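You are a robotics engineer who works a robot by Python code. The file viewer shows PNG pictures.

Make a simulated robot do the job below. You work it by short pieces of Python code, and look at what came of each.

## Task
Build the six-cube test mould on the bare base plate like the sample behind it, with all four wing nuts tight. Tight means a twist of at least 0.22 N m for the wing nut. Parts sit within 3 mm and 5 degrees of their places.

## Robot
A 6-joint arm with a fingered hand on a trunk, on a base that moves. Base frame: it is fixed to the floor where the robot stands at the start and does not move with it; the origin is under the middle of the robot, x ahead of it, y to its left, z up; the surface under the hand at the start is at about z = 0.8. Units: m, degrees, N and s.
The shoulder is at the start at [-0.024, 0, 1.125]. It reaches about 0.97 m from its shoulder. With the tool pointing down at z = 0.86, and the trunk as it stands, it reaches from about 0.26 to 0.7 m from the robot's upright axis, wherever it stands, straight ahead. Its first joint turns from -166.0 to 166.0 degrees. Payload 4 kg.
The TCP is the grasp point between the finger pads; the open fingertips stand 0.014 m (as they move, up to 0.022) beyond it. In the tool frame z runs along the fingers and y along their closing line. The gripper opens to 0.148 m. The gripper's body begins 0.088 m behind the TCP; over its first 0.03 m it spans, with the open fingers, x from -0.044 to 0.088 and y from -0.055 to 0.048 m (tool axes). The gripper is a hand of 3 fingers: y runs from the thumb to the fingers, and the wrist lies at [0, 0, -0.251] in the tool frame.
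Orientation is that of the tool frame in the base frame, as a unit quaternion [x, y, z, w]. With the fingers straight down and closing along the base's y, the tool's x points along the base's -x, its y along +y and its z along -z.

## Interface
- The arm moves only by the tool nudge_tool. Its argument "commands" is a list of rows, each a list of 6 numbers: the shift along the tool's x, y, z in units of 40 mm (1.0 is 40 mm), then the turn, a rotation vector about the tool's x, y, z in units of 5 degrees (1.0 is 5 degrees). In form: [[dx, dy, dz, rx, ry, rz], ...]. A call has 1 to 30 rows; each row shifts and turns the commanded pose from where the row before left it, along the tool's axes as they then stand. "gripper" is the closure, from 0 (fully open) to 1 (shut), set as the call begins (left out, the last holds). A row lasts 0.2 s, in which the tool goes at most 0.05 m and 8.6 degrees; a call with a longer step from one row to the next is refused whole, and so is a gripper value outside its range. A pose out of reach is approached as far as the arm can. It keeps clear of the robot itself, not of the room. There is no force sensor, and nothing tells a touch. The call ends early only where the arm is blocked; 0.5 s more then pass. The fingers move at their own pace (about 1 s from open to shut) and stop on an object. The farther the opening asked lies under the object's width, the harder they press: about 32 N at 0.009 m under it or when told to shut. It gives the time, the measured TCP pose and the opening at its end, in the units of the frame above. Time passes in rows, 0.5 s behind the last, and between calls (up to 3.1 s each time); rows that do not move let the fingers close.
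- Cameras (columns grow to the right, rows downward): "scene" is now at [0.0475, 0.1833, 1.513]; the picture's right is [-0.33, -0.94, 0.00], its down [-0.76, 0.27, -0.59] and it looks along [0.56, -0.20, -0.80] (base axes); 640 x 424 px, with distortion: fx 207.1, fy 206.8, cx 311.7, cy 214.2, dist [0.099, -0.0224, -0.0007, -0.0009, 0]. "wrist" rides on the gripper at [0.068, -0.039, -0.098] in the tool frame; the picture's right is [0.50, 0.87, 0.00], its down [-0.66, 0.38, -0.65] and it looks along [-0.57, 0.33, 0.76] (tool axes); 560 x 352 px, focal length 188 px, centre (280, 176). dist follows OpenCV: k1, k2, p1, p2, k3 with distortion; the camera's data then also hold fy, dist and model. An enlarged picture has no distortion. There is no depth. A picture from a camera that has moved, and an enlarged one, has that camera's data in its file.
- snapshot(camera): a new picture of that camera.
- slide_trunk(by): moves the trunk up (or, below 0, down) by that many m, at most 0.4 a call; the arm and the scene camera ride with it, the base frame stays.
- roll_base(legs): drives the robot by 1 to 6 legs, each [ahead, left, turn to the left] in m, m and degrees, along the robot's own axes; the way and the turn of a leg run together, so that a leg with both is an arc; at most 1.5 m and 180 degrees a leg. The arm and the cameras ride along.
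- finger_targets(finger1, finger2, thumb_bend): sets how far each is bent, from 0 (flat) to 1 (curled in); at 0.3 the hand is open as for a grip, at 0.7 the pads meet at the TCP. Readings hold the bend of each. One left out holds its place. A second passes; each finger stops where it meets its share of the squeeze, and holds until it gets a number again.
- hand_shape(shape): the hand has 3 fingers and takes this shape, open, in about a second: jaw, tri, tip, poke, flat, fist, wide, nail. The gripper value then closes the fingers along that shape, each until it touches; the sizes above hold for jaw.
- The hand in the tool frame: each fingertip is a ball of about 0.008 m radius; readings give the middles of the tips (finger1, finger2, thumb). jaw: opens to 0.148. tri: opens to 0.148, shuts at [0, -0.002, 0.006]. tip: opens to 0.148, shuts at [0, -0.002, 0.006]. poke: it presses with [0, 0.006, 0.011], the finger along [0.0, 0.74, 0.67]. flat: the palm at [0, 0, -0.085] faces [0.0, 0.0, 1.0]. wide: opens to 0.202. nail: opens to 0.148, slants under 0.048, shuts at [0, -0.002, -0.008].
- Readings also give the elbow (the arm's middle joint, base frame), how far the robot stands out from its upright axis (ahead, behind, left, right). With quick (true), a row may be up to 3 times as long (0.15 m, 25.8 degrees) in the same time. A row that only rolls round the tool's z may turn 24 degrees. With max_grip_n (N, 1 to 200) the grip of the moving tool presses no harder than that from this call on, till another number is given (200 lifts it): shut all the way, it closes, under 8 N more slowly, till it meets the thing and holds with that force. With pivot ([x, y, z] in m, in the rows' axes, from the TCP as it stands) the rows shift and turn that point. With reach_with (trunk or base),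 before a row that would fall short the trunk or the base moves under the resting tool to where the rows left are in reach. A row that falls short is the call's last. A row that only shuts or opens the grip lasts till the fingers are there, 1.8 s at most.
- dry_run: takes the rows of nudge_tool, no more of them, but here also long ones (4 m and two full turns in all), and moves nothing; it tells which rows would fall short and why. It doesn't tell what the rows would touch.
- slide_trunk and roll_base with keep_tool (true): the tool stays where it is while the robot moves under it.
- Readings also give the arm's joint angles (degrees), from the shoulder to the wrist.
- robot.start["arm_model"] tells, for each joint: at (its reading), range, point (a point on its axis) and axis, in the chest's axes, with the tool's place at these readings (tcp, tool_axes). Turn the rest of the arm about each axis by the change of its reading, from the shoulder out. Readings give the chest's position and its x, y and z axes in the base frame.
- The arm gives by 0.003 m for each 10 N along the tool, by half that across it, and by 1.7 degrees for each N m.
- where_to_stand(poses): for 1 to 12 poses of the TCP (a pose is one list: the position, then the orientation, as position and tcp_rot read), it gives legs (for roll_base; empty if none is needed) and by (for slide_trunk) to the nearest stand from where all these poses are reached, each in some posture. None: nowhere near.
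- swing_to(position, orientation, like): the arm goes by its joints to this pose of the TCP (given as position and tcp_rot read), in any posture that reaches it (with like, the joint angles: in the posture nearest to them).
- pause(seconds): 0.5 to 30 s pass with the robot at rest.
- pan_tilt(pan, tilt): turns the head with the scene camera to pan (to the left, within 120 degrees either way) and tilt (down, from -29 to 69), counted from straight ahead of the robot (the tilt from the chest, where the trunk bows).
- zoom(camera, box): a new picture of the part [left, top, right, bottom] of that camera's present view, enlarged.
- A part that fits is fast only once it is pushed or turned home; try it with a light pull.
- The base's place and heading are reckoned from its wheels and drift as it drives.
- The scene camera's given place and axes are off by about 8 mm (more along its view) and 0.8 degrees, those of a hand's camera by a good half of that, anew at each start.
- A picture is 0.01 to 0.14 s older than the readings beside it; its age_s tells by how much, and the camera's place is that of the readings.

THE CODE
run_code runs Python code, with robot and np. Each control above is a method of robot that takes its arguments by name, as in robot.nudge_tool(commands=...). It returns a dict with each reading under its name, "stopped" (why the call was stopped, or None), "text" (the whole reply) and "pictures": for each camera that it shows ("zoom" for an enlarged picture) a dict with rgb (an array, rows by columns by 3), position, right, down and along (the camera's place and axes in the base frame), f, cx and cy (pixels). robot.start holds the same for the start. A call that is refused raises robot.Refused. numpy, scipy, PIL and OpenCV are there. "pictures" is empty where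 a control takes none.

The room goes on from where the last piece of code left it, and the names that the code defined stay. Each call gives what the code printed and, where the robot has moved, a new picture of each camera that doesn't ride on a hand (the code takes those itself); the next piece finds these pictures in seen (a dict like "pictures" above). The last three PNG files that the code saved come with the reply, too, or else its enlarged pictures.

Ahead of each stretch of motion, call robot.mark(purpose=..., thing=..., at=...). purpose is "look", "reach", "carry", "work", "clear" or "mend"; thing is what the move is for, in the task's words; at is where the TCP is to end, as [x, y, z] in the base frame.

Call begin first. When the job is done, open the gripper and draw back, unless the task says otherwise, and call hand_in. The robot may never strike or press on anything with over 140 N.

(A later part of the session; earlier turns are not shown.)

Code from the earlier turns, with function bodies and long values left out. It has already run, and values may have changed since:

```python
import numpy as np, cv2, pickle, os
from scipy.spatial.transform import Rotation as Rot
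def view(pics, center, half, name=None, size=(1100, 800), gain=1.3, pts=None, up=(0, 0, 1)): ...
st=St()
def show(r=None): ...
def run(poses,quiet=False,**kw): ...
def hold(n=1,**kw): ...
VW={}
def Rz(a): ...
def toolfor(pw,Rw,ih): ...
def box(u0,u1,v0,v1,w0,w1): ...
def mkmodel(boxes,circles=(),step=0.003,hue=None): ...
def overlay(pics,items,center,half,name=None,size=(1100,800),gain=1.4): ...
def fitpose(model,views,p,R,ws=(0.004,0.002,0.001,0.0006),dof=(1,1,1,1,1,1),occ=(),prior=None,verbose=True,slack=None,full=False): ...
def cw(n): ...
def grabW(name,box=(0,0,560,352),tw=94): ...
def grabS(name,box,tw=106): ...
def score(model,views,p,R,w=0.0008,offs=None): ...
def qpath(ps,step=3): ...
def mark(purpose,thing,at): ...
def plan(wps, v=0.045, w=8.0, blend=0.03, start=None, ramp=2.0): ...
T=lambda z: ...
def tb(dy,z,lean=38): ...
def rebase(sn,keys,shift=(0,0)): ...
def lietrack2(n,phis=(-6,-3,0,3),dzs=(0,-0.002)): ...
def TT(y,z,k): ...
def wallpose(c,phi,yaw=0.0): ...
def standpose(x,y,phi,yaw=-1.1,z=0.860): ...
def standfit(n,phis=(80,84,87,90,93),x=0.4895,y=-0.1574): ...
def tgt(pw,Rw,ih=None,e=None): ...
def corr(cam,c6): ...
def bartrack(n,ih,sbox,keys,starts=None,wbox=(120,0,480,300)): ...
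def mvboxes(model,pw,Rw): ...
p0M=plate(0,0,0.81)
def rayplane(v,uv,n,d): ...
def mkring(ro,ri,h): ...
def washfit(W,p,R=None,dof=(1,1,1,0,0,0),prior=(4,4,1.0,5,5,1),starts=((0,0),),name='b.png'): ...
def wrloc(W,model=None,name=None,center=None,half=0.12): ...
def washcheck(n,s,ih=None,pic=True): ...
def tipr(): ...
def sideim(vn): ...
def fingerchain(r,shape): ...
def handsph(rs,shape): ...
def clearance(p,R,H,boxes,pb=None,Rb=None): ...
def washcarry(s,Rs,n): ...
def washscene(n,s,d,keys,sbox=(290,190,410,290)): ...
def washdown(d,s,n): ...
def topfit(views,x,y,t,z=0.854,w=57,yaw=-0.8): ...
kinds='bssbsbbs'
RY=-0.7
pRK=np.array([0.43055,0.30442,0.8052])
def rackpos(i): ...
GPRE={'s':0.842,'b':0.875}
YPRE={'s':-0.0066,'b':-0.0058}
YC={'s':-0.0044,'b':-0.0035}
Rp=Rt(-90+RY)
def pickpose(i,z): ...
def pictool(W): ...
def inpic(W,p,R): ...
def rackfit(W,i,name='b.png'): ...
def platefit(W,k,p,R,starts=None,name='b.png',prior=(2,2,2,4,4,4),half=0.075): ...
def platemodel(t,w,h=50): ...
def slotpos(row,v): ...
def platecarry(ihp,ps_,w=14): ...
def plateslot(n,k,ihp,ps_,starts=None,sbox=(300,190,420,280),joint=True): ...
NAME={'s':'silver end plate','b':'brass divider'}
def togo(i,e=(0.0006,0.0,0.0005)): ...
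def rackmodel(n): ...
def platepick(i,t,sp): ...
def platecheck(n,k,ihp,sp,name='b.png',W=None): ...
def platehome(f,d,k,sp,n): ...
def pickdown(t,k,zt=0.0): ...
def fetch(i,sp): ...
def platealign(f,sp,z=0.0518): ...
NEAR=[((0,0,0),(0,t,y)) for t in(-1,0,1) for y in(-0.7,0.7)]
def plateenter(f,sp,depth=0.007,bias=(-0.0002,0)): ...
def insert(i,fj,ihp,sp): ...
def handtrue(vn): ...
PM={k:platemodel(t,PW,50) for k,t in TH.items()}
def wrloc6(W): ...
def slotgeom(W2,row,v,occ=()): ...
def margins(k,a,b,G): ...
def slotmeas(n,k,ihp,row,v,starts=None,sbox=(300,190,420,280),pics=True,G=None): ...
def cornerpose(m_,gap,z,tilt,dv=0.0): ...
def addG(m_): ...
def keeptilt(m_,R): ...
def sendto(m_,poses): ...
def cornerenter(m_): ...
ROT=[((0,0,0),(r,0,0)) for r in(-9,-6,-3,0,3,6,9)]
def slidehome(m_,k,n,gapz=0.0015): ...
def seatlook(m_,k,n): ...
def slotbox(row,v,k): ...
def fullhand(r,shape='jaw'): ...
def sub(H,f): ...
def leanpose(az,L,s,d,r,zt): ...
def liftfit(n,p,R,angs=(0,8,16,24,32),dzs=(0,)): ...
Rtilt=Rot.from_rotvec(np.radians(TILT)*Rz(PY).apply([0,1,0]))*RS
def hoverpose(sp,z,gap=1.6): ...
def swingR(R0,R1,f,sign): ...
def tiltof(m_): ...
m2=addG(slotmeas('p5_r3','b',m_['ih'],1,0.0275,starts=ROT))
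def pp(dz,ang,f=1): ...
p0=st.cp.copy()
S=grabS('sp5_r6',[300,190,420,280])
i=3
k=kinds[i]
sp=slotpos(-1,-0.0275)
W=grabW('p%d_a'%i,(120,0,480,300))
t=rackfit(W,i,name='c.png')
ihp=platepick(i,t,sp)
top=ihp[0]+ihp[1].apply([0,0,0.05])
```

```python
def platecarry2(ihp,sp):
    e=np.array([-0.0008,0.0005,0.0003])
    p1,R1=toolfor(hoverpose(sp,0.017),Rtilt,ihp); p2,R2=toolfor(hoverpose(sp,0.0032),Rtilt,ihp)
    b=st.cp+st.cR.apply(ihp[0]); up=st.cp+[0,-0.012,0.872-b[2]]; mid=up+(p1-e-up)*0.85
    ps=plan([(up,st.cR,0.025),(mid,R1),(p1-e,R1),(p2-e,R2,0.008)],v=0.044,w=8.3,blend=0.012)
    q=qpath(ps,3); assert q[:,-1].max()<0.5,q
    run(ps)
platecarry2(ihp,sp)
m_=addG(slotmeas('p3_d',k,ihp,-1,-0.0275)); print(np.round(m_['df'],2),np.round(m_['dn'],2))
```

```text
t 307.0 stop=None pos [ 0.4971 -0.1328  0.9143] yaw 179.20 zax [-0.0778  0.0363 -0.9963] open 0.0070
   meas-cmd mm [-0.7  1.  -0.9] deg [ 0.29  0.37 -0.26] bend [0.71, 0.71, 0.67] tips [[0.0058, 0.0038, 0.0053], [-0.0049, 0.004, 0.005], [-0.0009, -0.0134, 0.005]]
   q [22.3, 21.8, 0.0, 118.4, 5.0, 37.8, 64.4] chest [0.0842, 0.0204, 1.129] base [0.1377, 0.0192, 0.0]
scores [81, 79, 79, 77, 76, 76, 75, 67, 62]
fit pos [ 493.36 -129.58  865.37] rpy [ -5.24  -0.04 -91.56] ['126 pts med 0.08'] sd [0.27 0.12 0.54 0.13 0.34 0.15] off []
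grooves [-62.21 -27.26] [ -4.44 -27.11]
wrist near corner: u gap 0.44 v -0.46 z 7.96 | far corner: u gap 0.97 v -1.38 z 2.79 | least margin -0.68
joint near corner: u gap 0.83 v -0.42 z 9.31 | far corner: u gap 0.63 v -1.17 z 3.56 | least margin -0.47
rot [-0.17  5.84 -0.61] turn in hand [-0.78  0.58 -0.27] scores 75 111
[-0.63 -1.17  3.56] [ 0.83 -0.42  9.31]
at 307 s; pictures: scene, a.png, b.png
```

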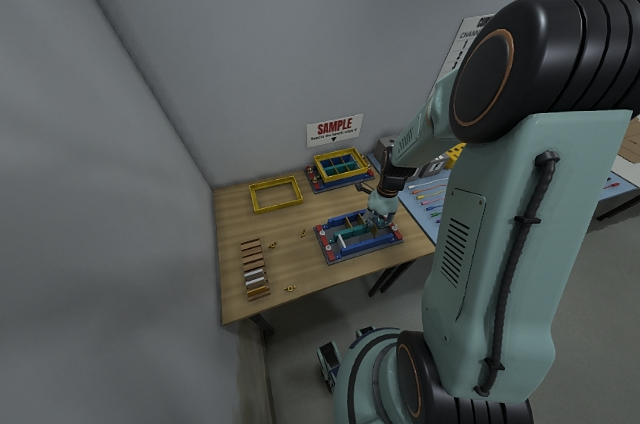

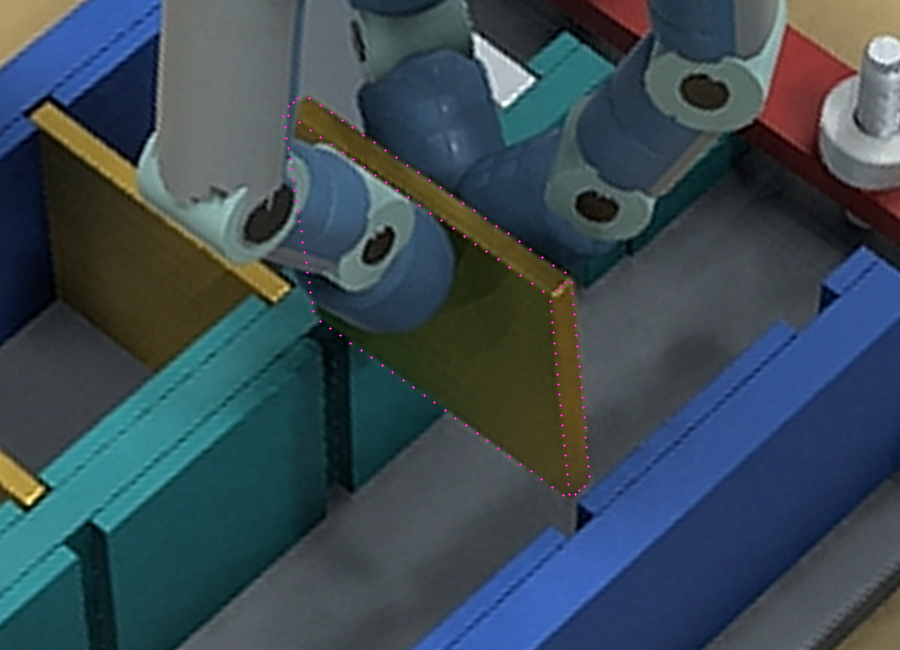

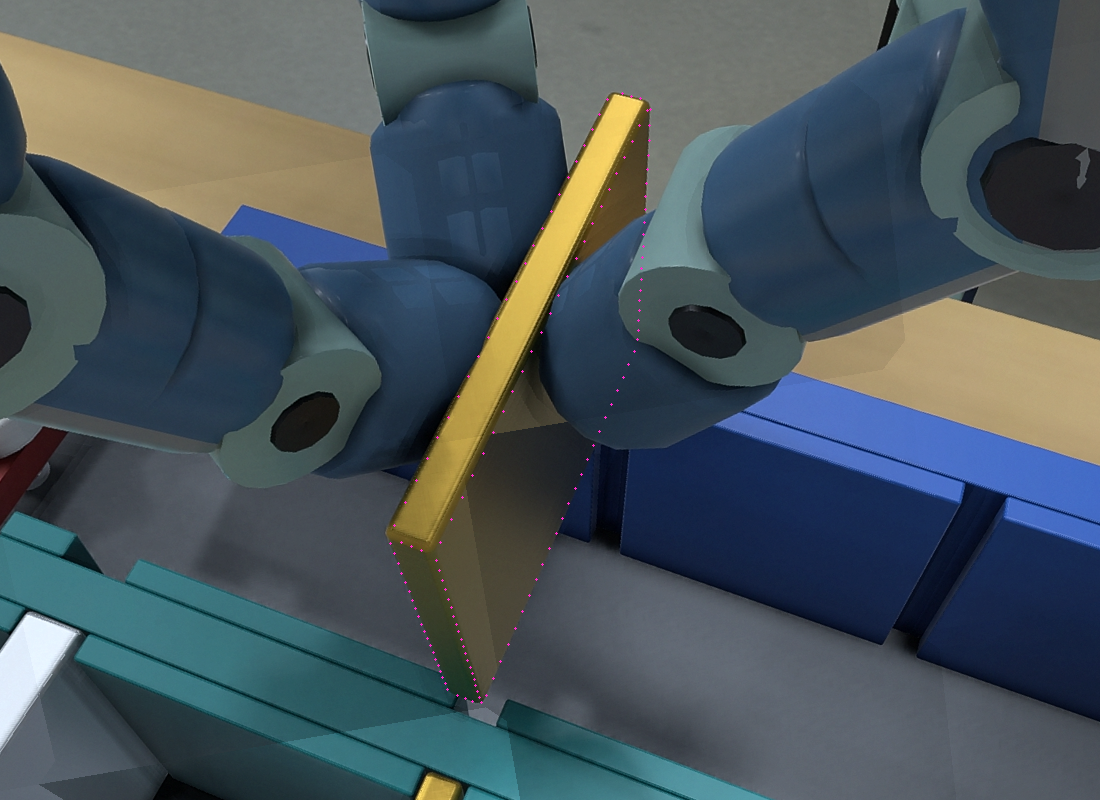

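```python
run(sendto(m_,[cornerpose(m_,1.6,2.4,5.4),cornerpose(m_,1.9,1.4,5.4)]))
m_=addG(slotmeas('p3_e',k,m_['ih'],-1,-0.0275,starts=NEAR)); print(np.round(m_['df'],2),np.round(m_['dn'],2))
```

```text
t 307.7 stop=None pos [ 0.494  -0.1322  0.9134] yaw -179.75 zax [-0.0721  0.0317 -0.9969] open 0.0070
   meas-cmd mm [-2.2  0.8  0.5] deg [-0.    0.45  0.04] bend [0.71, 0.71, 0.67] tips [[0.0058, 0.0038, 0.0053], [-0.0049, 0.004, 0.005], [-0.0009, -0.0134, 0.005]]
   q [22.3, 21.6, 0.0, 119.2, 4.9, 36.7, 63.4] chest [0.0844, 0.0204, 1.129] base [0.1378, 0.0192, 0.0]
scores [82, 81, 80, 79, 76, 73]
fit pos [ 492.08 -129.33  863.54] rpy [ -4.87  -0.28 -90.6 ] ['125 pts med 0.07'] sd [0.27 0.13 0.61 0.14 0.3  0.16] off []
grooves [-62.2 -27.3] [ -4.45 -27.08]
wrist near corner: u gap -0.87 v -0.65 z 5.95 | far corner: u gap 2.23 v -0.72 z 1.14 | least margin -0.87
joint near corner: u gap -0.51 v -0.57 z 7.30 | far corner: u gap 1.91 v -0.56 z 2.01 | least margin -0.51
rot [-0.42  5.37  0.25] turn in hand [ 0.01 -0.02 -0.06] scores 66 104
[-1.91 -0.56  2.01] [-0.51 -0.57  7.3 ]
at 308 s; pictures: scene, a.png, b.png
```

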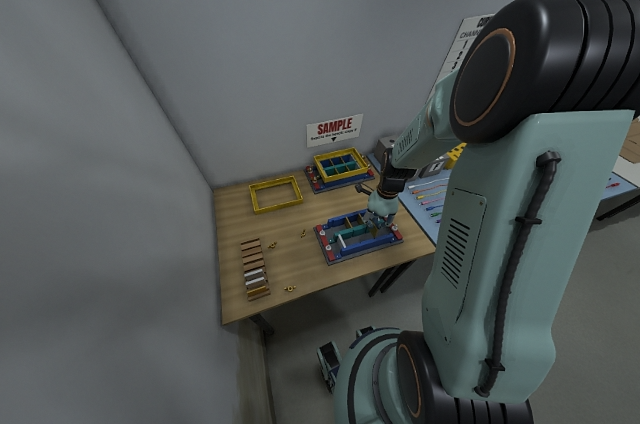

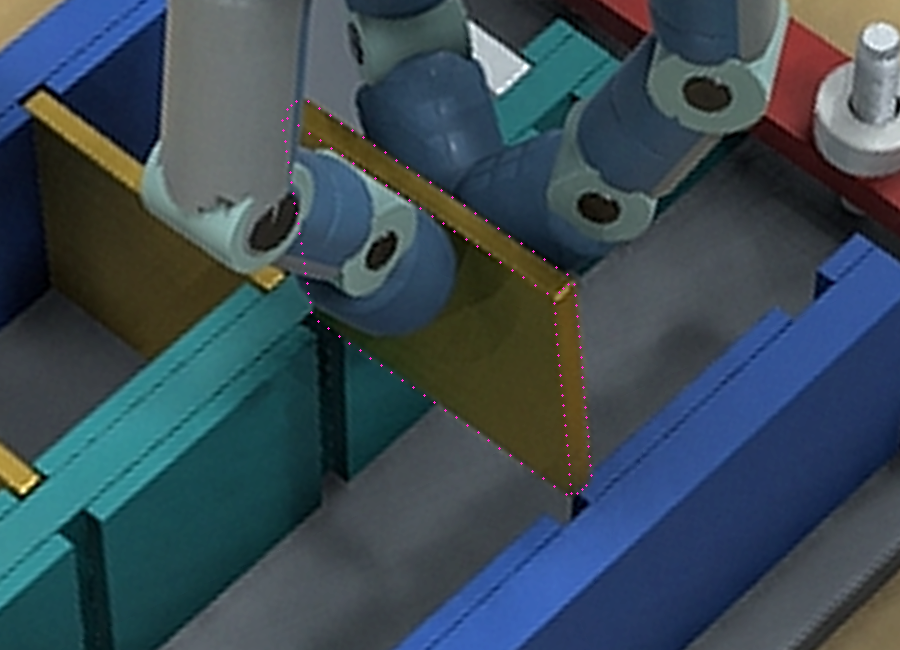

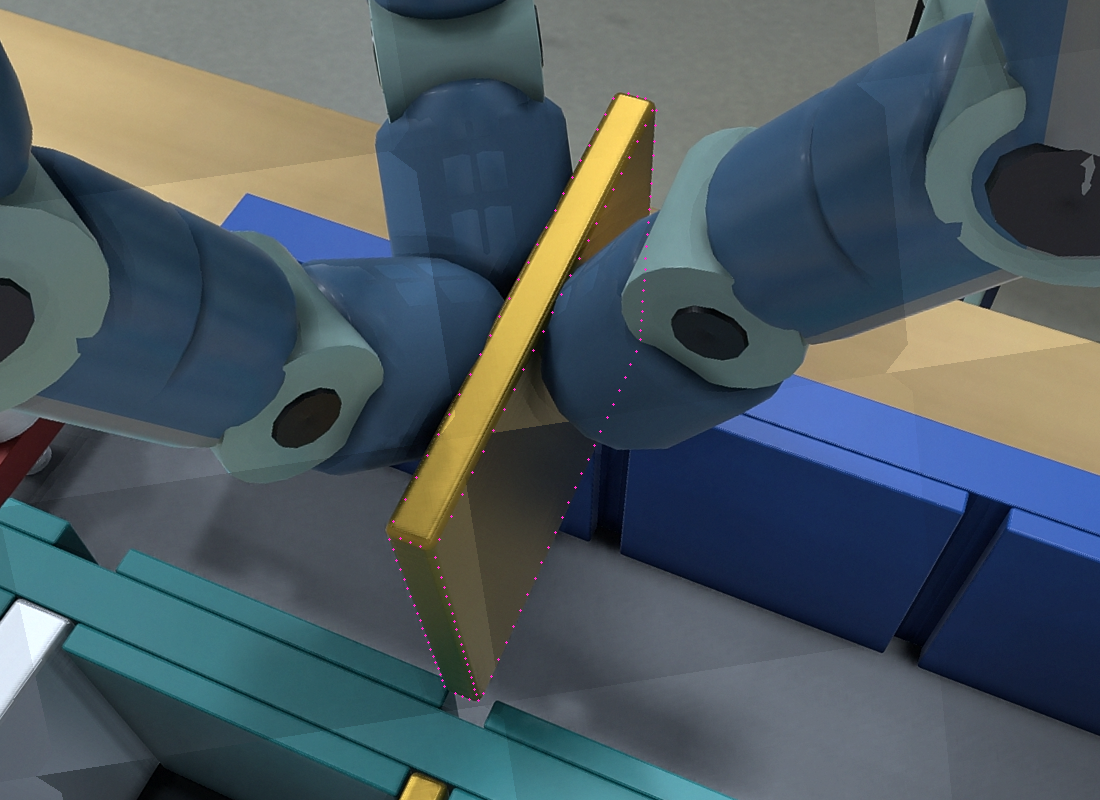

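```python
cornerenter(m_)
m2=addG(slotmeas('p3_f',k,m_['ih'],-1,-0.0275,starts=ROT)); print(np.round(m2['df'],2),np.round(m2['dn'],2))
```

```text
t 309.6 stop=None pos [ 0.4917 -0.1318  0.9011] yaw -179.44 zax [ 0.0198  0.0301 -0.9994] open 0.0070
   meas-cmd mm [-2.   0.7 -0.6] deg [-0.1   0.54  0.16] bend [0.71, 0.71, 0.67] tips [[0.0058, 0.0038, 0.0053], [-0.0049, 0.004, 0.005], [-0.0009, -0.0134, 0.005]]
   q [23.4, 20.8, 0.0, 124.0, 10.7, 28.3, 57.0] chest [0.0842, 0.0205, 1.129] base [0.1377, 0.0192, 0.0]
scores [85, 82, 79, 54, 54, 45, 35]
fit pos [ 493.74 -128.75  851.43] rpy [  0.26  -0.7  -90.61] ['117 pts med 0.07'] sd [0.36 0.15 0.69 0.15 0.39 0.17] off []
grooves [-62.13 -27.28] [ -4.44 -27.13]
wrist near corner: u gap 0.61 v -0.08 z -8.70 | far corner: u gap 0.49 v -0.06 z -8.45 | least margin 0.49
joint near corner: u gap 0.89 v -0.02 z -6.91 | far corner: u gap 0.21 v 0.16 z -7.47 | least margin 0.21
rot [-0.95  0.58  0.33] turn in hand [-0.52  0.49  0.05] scores 61 82
[-0.21  0.16 -7.47] [ 0.89 -0.02 -6.91]
at 310 s; pictures: scene, a.png, b.png
```

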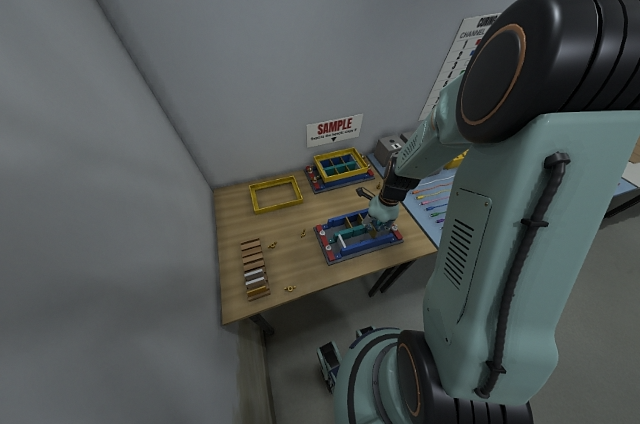

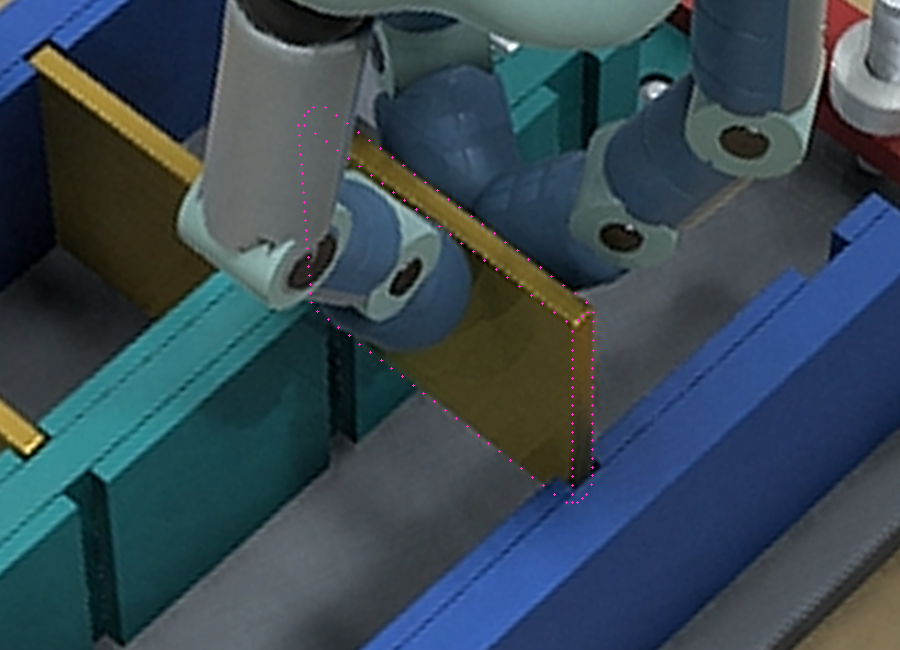

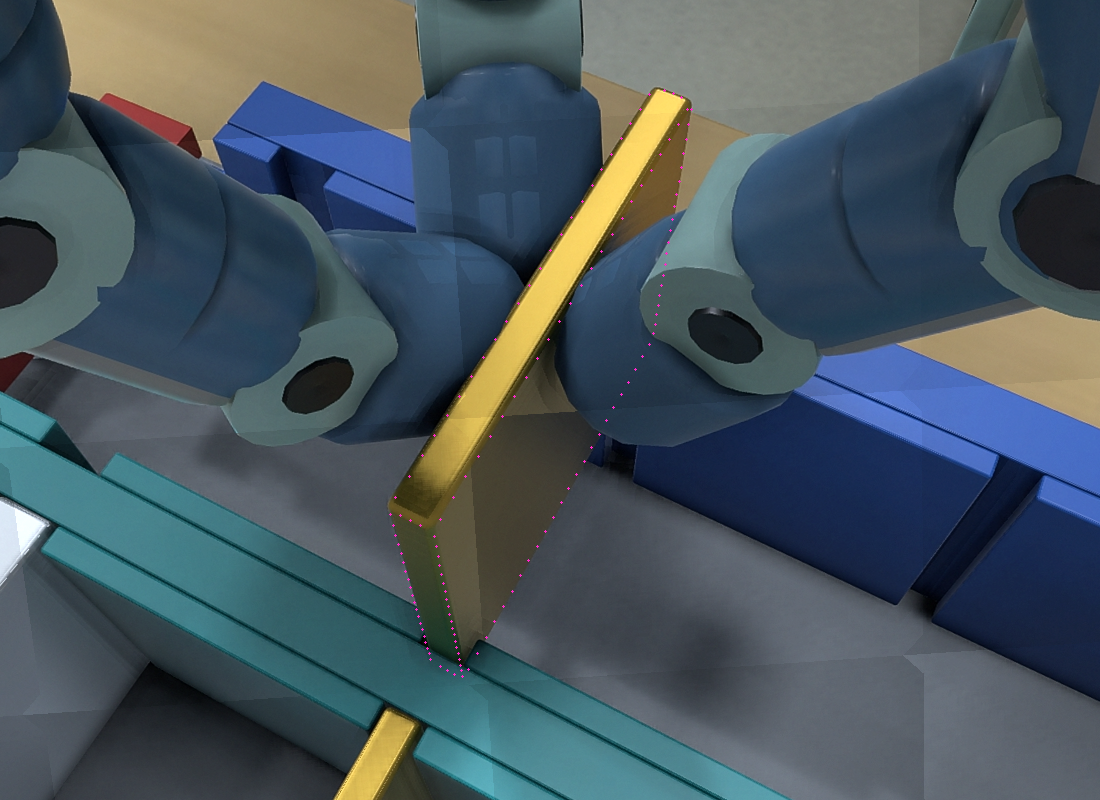

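```python
print(slidehome(m2,k,'p3_g',gapz=0.002))
```

```text
t 311.3 stop=None pos [ 0.4917 -0.1322  0.8602] yaw -179.55 zax [ 0.0198  0.0301 -0.9994] open 0.0070
   meas-cmd mm [-1.3  0.8 -0.7] deg [-0.1   0.54  0.05] bend [0.71, 0.71, 0.67] tips [[0.0058, 0.0038, 0.0053], [-0.0049, 0.004, 0.005], [-0.0009, -0.0134, 0.005]]
   q [23.2, 26.5, 0.0, 124.3, 13.3, 22.3, 54.3] chest [0.0835, 0.0208, 1.1292] base [0.1378, 0.0192, 0.0]
[29, 29, 29] top edge against the wall tops (u,v,z) [-0.01 -0.2   1.55]
(np.int64(29), np.float64(0.0015488598411137477))
at 311 s; pictures: scene, b.png
```

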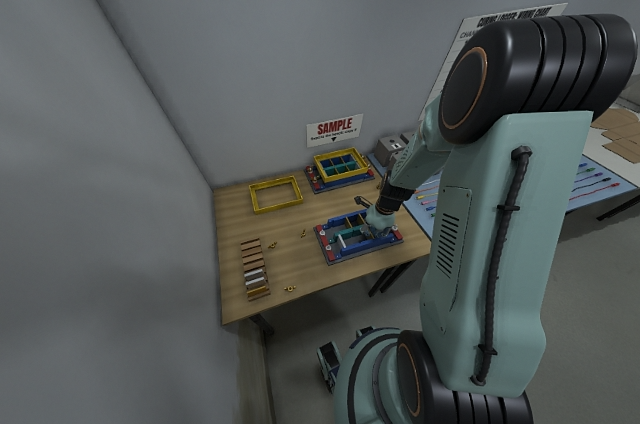

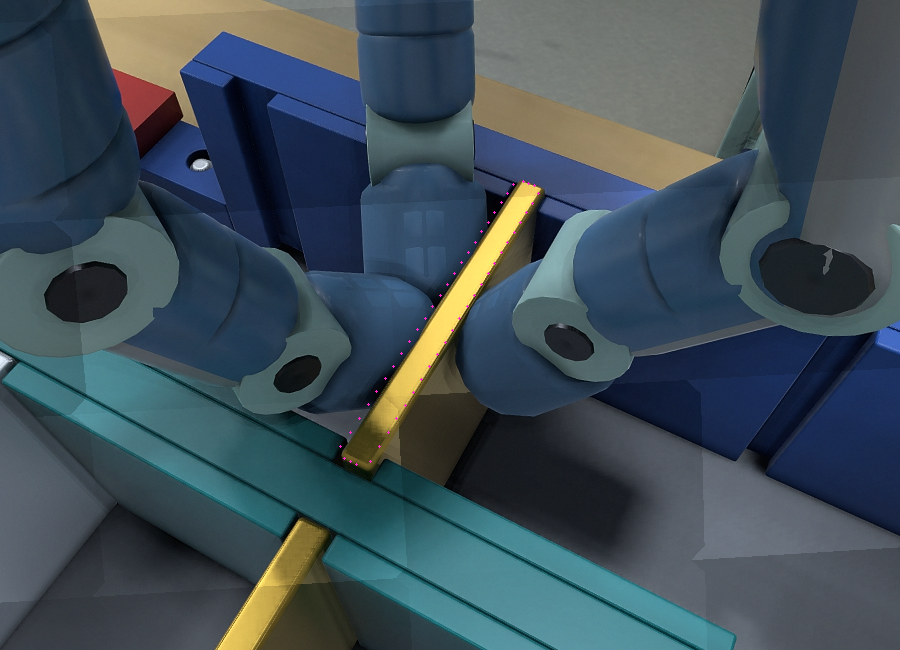

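```python
mark('clear',NAME[k],st.cp+[0,0,0.03])
hold(1,gripper=0.908); sc,dz=seatlook(m2,k,'p3_h')
if dz<0.002:
    i=2; k=kinds[i]; sp=slotpos(-1,-0.0845)
    run(togo(i),gripper=GPRE['b'])
    W=grabW('p%d_a'%i,(120,0,480,300)); t=rackfit(W,i,name='c.png')
    S=grabS('sp2_a',[300,190,420,280]); view(S,p0M+[0,0,0.03],0.17,'a.png',size=(1000,720))
```

```text
t 312.4 stop=None pos [ 0.4919 -0.1322  0.8604] yaw -179.44 zax [ 0.0198  0.0301 -0.9994] open 0.0103
   meas-cmd mm [-1.1  0.8 -0.5] deg [-0.1   0.54  0.16] bend [0.69, 0.7, 0.67] tips [[0.0088, 0.0063, 0.0052], [-0.0071, 0.0052, 0.0054], [-0.0006, -0.0139, 0.0056]]
   q [23.2, 26.5, 0.0, 124.3, 13.2, 22.4, 54.4] chest [0.0833, 0.0209, 1.1292] base [0.1378, 0.0192, 0.0]
[27, 26, 25] top edge against the wall tops (u,v,z) [ 0.01 -0.2  -0.28]
t 315.8 stop=None pos [0.4927 0.3049 0.8739] yaw -90.77 zax [-0.0043 -0.0042 -1.    ] open 0.0183
   meas-cmd mm [0.1 1.3 0.4] deg [-0.24  0.24 -0.07] bend [0.65, 0.65, 0.65] tips [[0.0154, 0.0078, 0.0062], [-0.0134, 0.009, 0.0046], [-0.0001, -0.0171, 0.0064]]
   q [-37.4, 31.9, 0.0, 110.2, -8.8, 32.5, 45.3] chest [0.0833, 0.021, 1.1292] base [0.1378, 0.0192, 0.0]
[(141, [-1.7, 1.0, -2.2]), (111, [-1.7, 1.0, -1.1]), (110, [-1.7, 1.0, -1.2]), (109, [-1.7, 1.0, -1.1]), (88, [1.3, -2.2, -5.2])]
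plate top in tool [-0.76 -7.56 19.89]
at 316 s; pictures: scene, b.png, c.png, a.png
```

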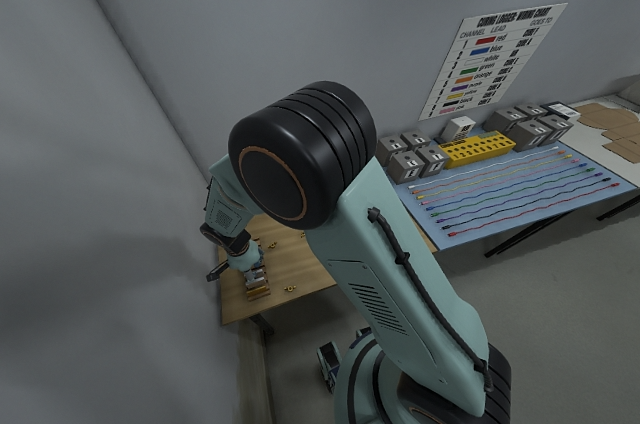

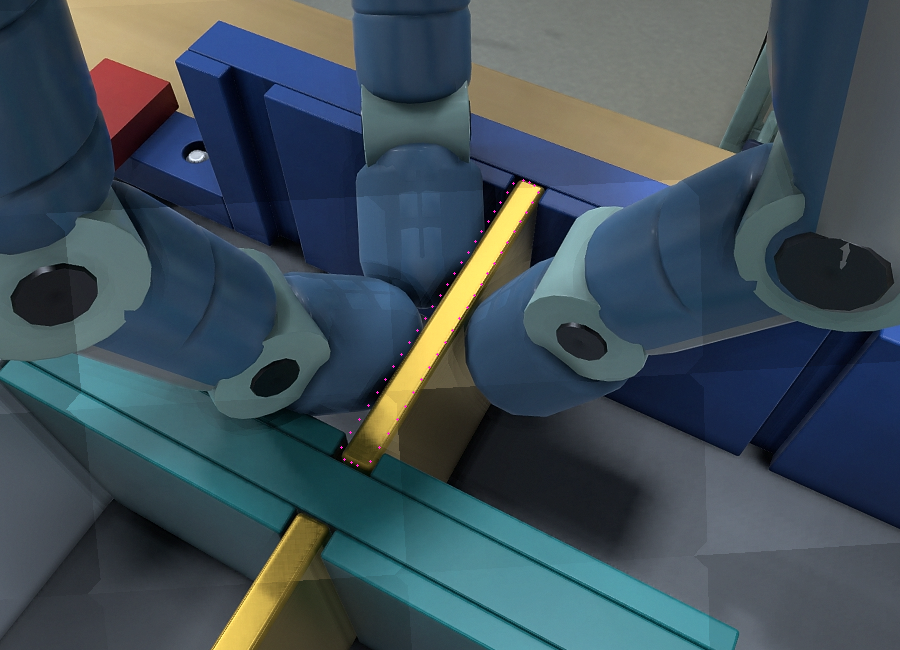

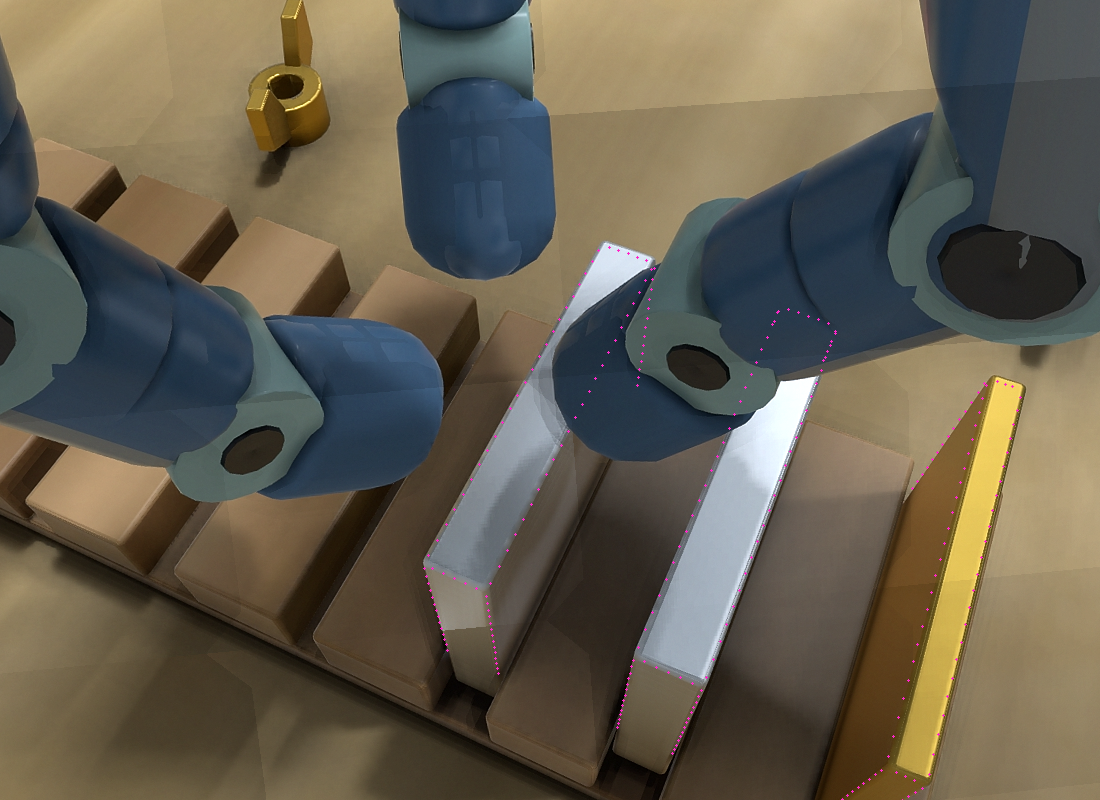

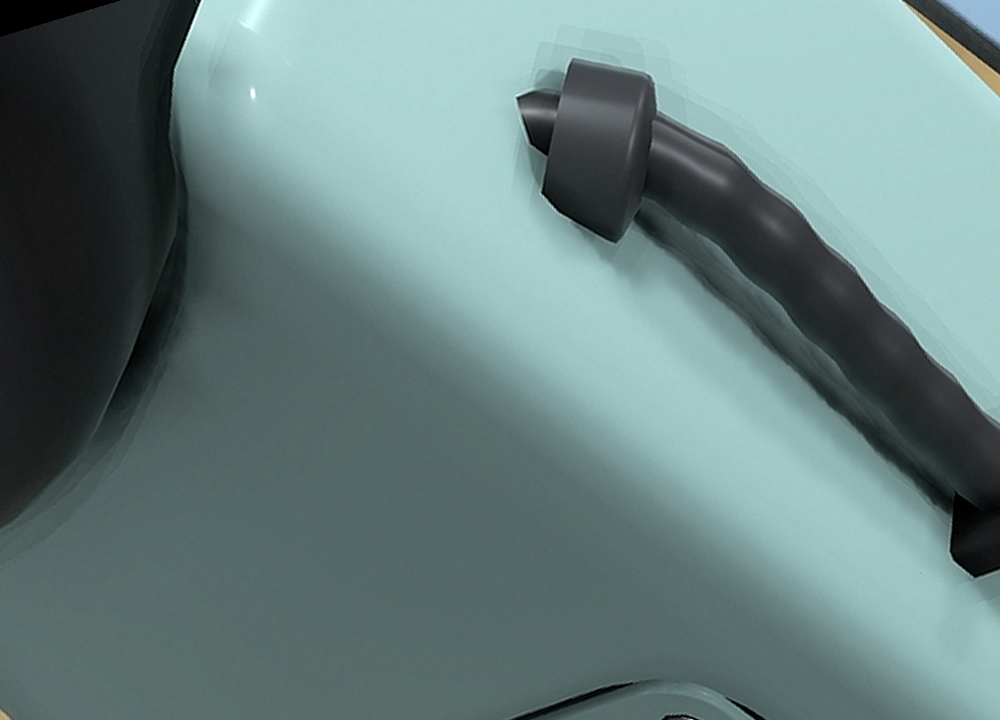

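```python
t=np.array([-0.0006,-0.0074,0.0189])
ihp=platepick(i,t,sp); top=ihp[0]+ihp[1].apply([0,0,0.05]); print(np.round(top*1e3,1),st.r['opening'])
```

```text
t 319.2 stop=None pos [0.4905 0.3033 0.8779] yaw -90.77 zax [-0.0028 -0.0028 -1.    ] open 0.0108
   meas-cmd mm [0.2 0.2 1.3] deg [-0.16  0.16 -0.07] bend [0.7, 0.71, 0.66] tips [[0.0084, 0.0043, 0.0041], [-0.005, 0.0053, 0.0057], [-0.0007, -0.0164, 0.0067]]
   q [-37.4, 31.0, 0.0, 110.9, -8.7, 32.6, 45.4] chest [0.0832, 0.0209, 1.1292] base [0.1377, 0.0192, 0.0]
scores [89, 89, 89, 88, 87, 83, 83, 82, 81, 68, 62, 59, 57, 56, 55]
fit pos [486.26 301.89 825.63] rpy [-3.1  -1.12 -0.81] ['133 pts med 0.06'] sd [0.1  0.17 0.35 0.2  0.12 0.14] off []
top in tool [ 1.3 -5.4  2.3]
[ 1.3 -5.4  2.3] 0.0108
at 319 s; pictures: scene, b.png
```

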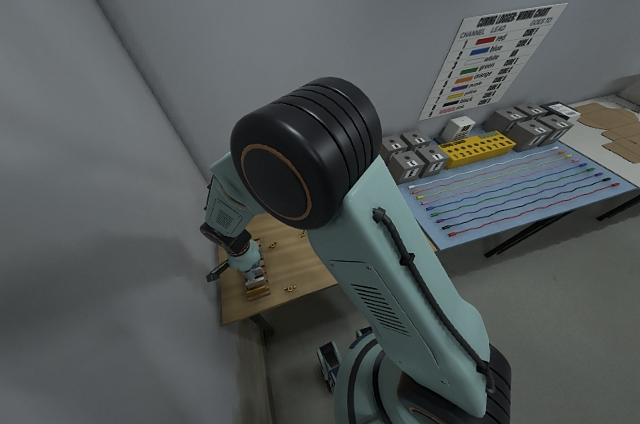

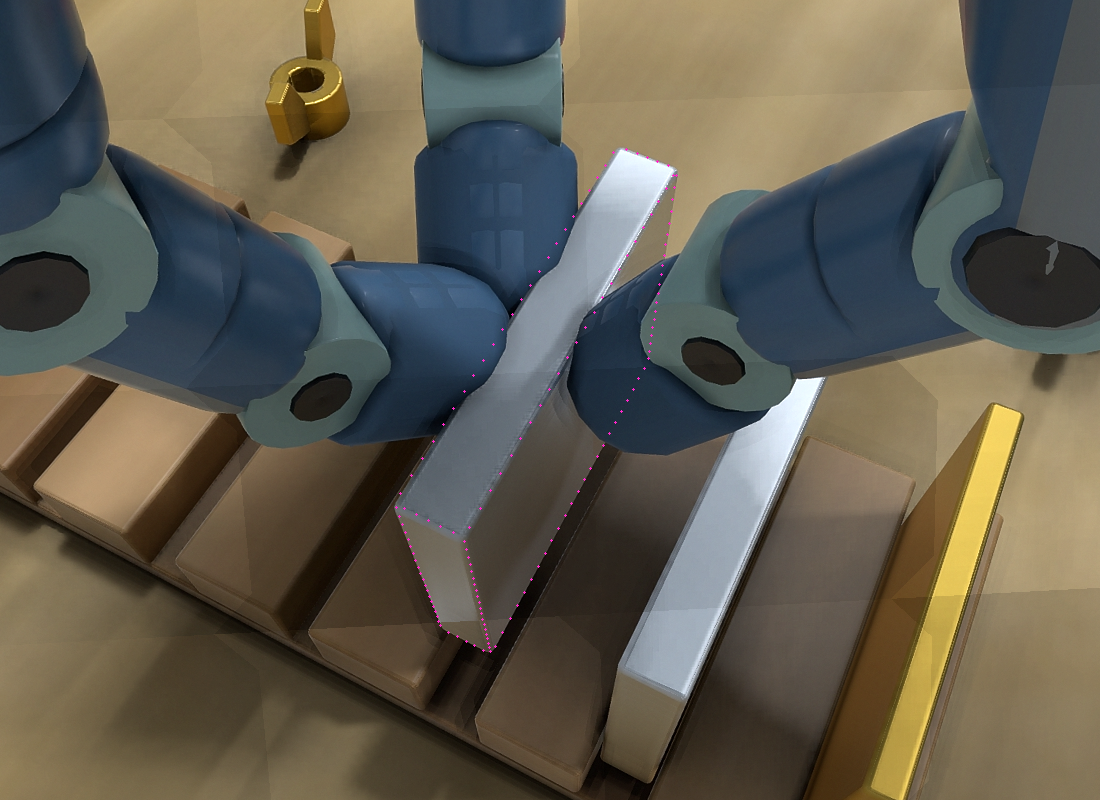

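```python
print([n for n in VW if n.startswith(('p','wp'))])
for n in ['p7_c','p4_c']:
    if n in VW:
        W=cw(n); pt_,Rt_=pictool(W); print(n,VW[n]['r']['opening'])
        a,b=platefit(W,'s',pt_+Rt_.apply([0,YC['s']-0.0005,0.0495]),Rz(RY),name='a.png' if n=='p4_c' else None)
W=grabW('p2_c2',(120,0,480,300)); pt_,Rt_=pictool(W)
a,b=platefit(W,'s',pt_+Rt_.apply(ihp[0]),Rt_*ihp[1],name='b.png')
```

```text
['p7_a', 'p7_b', 'p7_c', 'wp7_d', 'wp7_e', 'wp7_f', 'p6_a', 'p6_c', 'wp6_d', 'wp6_e', 'wp6_f', 'p5_a', 'p5_c', 'wp5_d', 'wp5_d2', 'wp5_e', 'wp5_f', 'p4_a', 'p4_c', 'wp4_d', 'wp4_e', 'wp4_f', 'wp4_g', 'wp4_h', 'wp4_i', 'wp5_r1', 'wp5_r2', 'wp5_r3', 'wp5_r4', 'wp5_r5', 'wp5_r6', 'p3_a', 'p3_c', 'wp3_d', 'wp3_e', 'wp3_f', 'wp3_g', 'wp3_h', 'p2_a', 'p2_c']
p7_c 0.0086
scores [91, 91, 90, 90, 90, 87, 85, 84, 84, 76, 74, 73, 72, 71, 70]
fit pos [627.01 302.1  827.66] rpy [-0.12 -2.53 -0.45] ['137 pts med 0.04'] sd [0.1  0.17 0.3  0.27 0.11 0.13] off []
top in tool [ 0.3 -5.4 -0.3]
p4_c 0.0094
scores [102, 100, 99, 96, 96, 89, 75, 68, 66, 65, 63, 58, 57, 56, 49]
fit pos [541.23 303.41 827.88] rpy [-0.53 -1.21 -0.4 ] ['135 pts med 0.05'] sd [0.1  0.17 0.32 0.2  0.12 0.14] off []
top in tool [ 0.1 -5.9 -0.1]
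scores [85, 84, 84, 84, 83, 83, 82, 81, 69, 64, 63, 61, 59, 57, 53]
fit pos [486.26 301.8  825.67] rpy [-3.57 -1.16 -0.87] ['132 pts med 0.05'] sd [0.1  0.17 0.32 0.24 0.12 0.14] off []
top in tool [ 1.6 -5.4  2.2]
at 319 s; pictures: a.png, b.png
```

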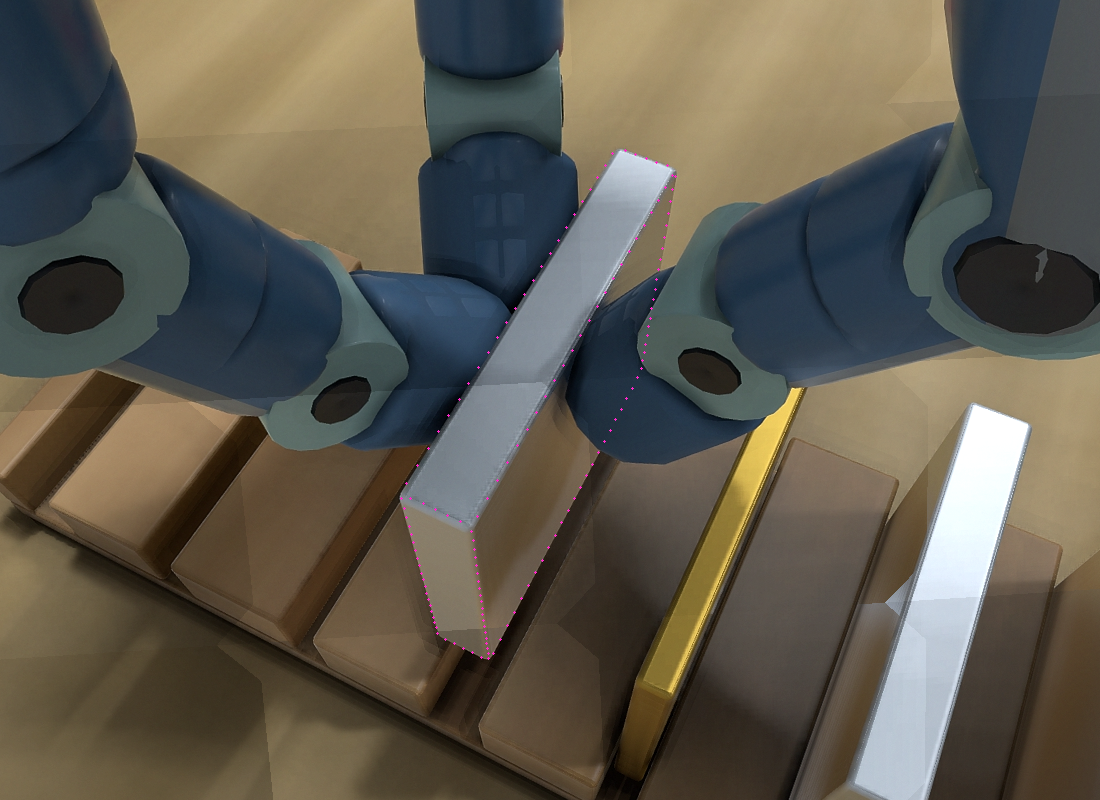

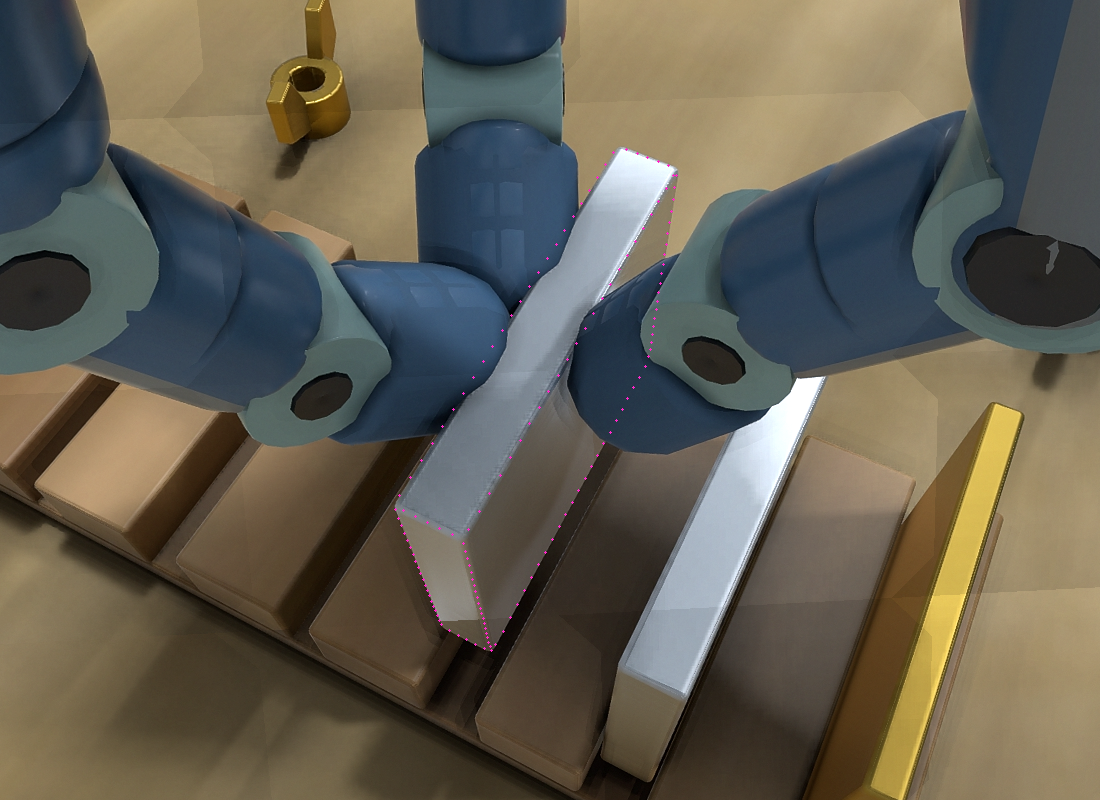

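```python
for n,kk in [('p7_c','s'),('wp7_d','s'),('p4_c','s'),('wp4_d','s'),('wp4_e','s'),('p3_c','b'),('wp3_d','b'),('wp3_e','b'),('p6_c','b'),('wp6_d','b')]:
    W=cw(n); pt_,Rt_=pictool(W); ih0=(np.array([0,-0.005,0.05]),Rp.inv()*Rz(RY))
    res=[]
    for tt in(-2,0,2):
        a,b=fitpose(PM[kk],[W],pt_+Rt_.apply(ih0[0]),Rt_*ih0[1]*Rot.from_euler('y',tt,degrees=True),ws=(0.003,0.0015,0.001,0.0006),prior=(2,2,2,4,4,4),verbose=False); res.append((score(PM[kk],[W],a,b),a,b))
    res.sort(key=lambda x:-x[0]); a,b=res[0][1:]
    print(n,res[0][0],np.round(inpic(W,a+b.apply([0,0,0.05]),b)[0]*1e3,1),VW[n]['r']['opening'],np.round(np.array(VW[n]['r']['tips'] if 'tips' in VW[n]['r'] else 0)*1e3,1).tolist())
print(pRK, rackpos(2))
```

```text
p7_c 91 [ 0.3 -5.4 -0.3] 0.0086 0.0
wp7_d 86 [-0.1 -4.9  0.2] 0.009 0.0
p4_c 100 [ 0.1 -5.9 -0.1] 0.0094 0.0
wp4_d 83 [ 0.1 -6.  -0.1] 0.0094 0.0
wp4_e 78 [ 0.1 -5.9  0.2] 0.0094 0.0
p3_c 79 [ 1.4 -4.6 -0.6] 0.007 0.0
wp3_d 75 [ 0.7 -4.2 -1.2] 0.007 0.0
wp3_e 89 [ 0.5 -4.4 -1.9] 0.007 0.0
p6_c 64 [ 1.  -3.5 -0. ] 0.0039 0.0
wp6_d 60 [-0.9 -7.7  0.2] 0.0038 0.0
[0.43055 0.30442 0.8052 ] [0.48654582 0.30373585 0.8052    ]
at 319 s; pictures: none, as the robot has not moved
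```

```python
W=cw('p2_c2'); M=rackmodel(2); res=[]
for d in((0,0,0),(-1.5,1.5,0),(-1.5,0,-1),(0,1,1)):
    a_,b_=fitpose(M,[W],pRK+np.array(d)/1e3,Rz(RY),ws=(0.002,0.001,0.0006,0.0004),dof=(1,1,1,0,0,0),prior=(3,3,1,1,1,1),verbose=False); res.append((score(M,[W],a_,b_),a_))
print([(int(r[0]),np.round((r[1]-pRK)*1e3,1).tolist()) for r in res])
res.sort(key=lambda x:-x[0]); off=res[0][1]-pRK
pt_,Rt_=pictool(W); a,b=platefit(W,'s',pt_+Rt_.apply(ihp[0]),Rt_*ihp[1],name=None)
print('bottom vs slot',np.round((a-rackpos(2)-off)*1e3,2),'rot',np.round(np.degrees((b*Rz(RY).inv()).as_rotvec()),2))
slotm=mkmodel([box(-5,5,-30,30,14,14.1)])
overlay(W,[(PM['s'],a,b),(slotm,rackpos(2)+off,Rz(RY))],a+[0,0.02,0.0],0.04,'a.png')
```

```text
[(111, [-0.7, 0.4, -0.7]), (110, [-0.7, 0.4, -0.7]), (110, [-0.7, 0.4, -1.1]), (96, [-0.8, 0.3, 0.9])]
scores [85, 84, 84, 84, 83, 83, 82, 81, 69, 64, 63, 61, 59, 57, 53]
fit pos [486.26 301.8  825.67] rpy [-3.57 -1.16 -0.87] ['132 pts med 0.05'] sd [0.1  0.17 0.32 0.24 0.12 0.14] off []
top in tool [ 1.6 -5.4  2.2]
bottom vs slot [ 0.45 -2.36 21.18] rot [-3.58 -1.11 -0.2 ]
at 319 s; pictures: a.png
```

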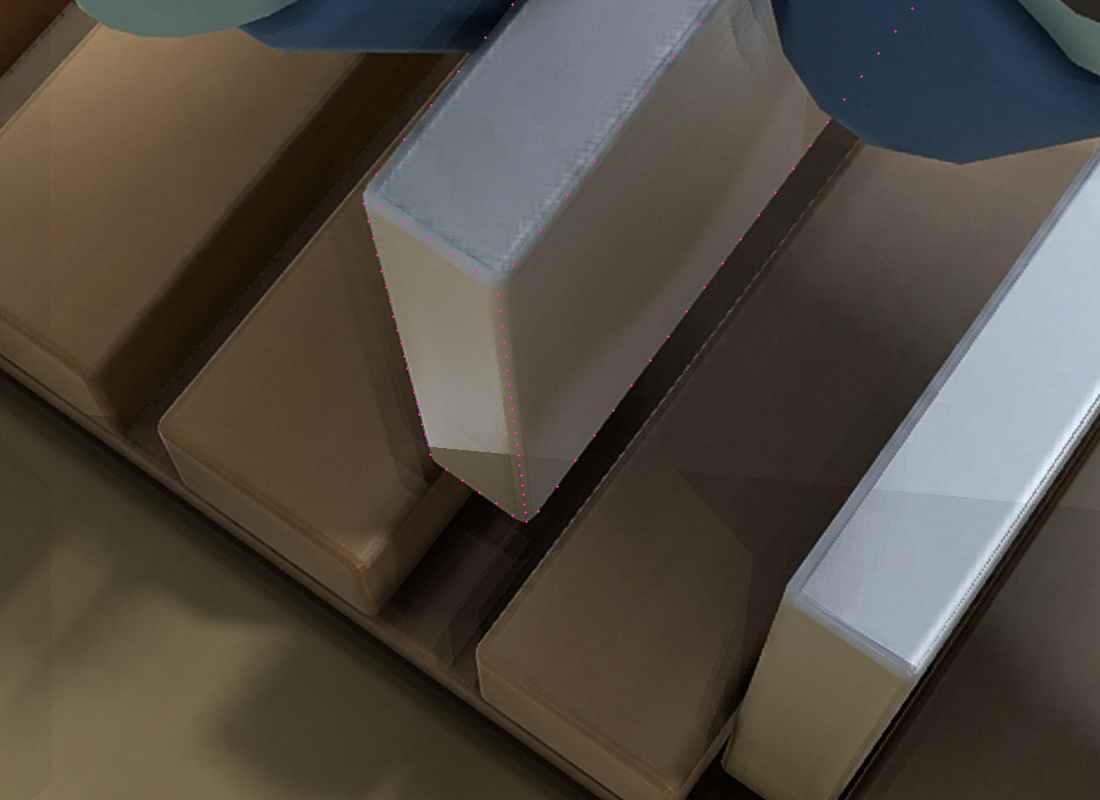

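```python
p0=st.cp.copy(); mark('mend',NAME[k],p0-[0,0,0.024])
run([(p0+[-0.0005,0,-z/1e3],st.cR) for z in(4,11,17,20.5,21.5)],quiet=True)
run([(p0+[-0.0002,0,-z/1e3],st.cR) for z in(21.5,23.5,24.7)],gripper=0.855,quiet=True)
W=grabW('p2_b2',(120,0,480,300)); t=rackfit(W,i,name='c.png'); show()
```

```text
[(112, [0.4, 2.1, -1.0]), (111, [0.4, 2.2, -1.0]), (103, [0.1, 1.5, -0.2]), (99, [-0.1, 3.4, 0.5]), (98, [0.1, 1.5, -0.2])]
plate top in tool [ 0.92 -5.85 -1.33]
t 322.2 stop=None pos [0.4916 0.3027 0.8527] yaw -90.77 zax [-0.0028 -0.0028 -1.    ] open 0.0205
   meas-cmd mm [ 1.5 -0.4  0.8] deg [-0.16  0.16 -0.07] bend [0.68, 0.69, 0.63] tips [[0.0107, 0.007, 0.0032], [-0.0079, 0.0065, 0.0054], [0.0008, -0.0202, 0.0056]]
   q [-37.1, 34.2, 0.0, 110.5, -9.3, 29.9, 45.8] chest [0.0836, 0.0201, 1.1297] base [0.1378, 0.0192, 0.0]
at 322 s; pictures: scene, c.png
```

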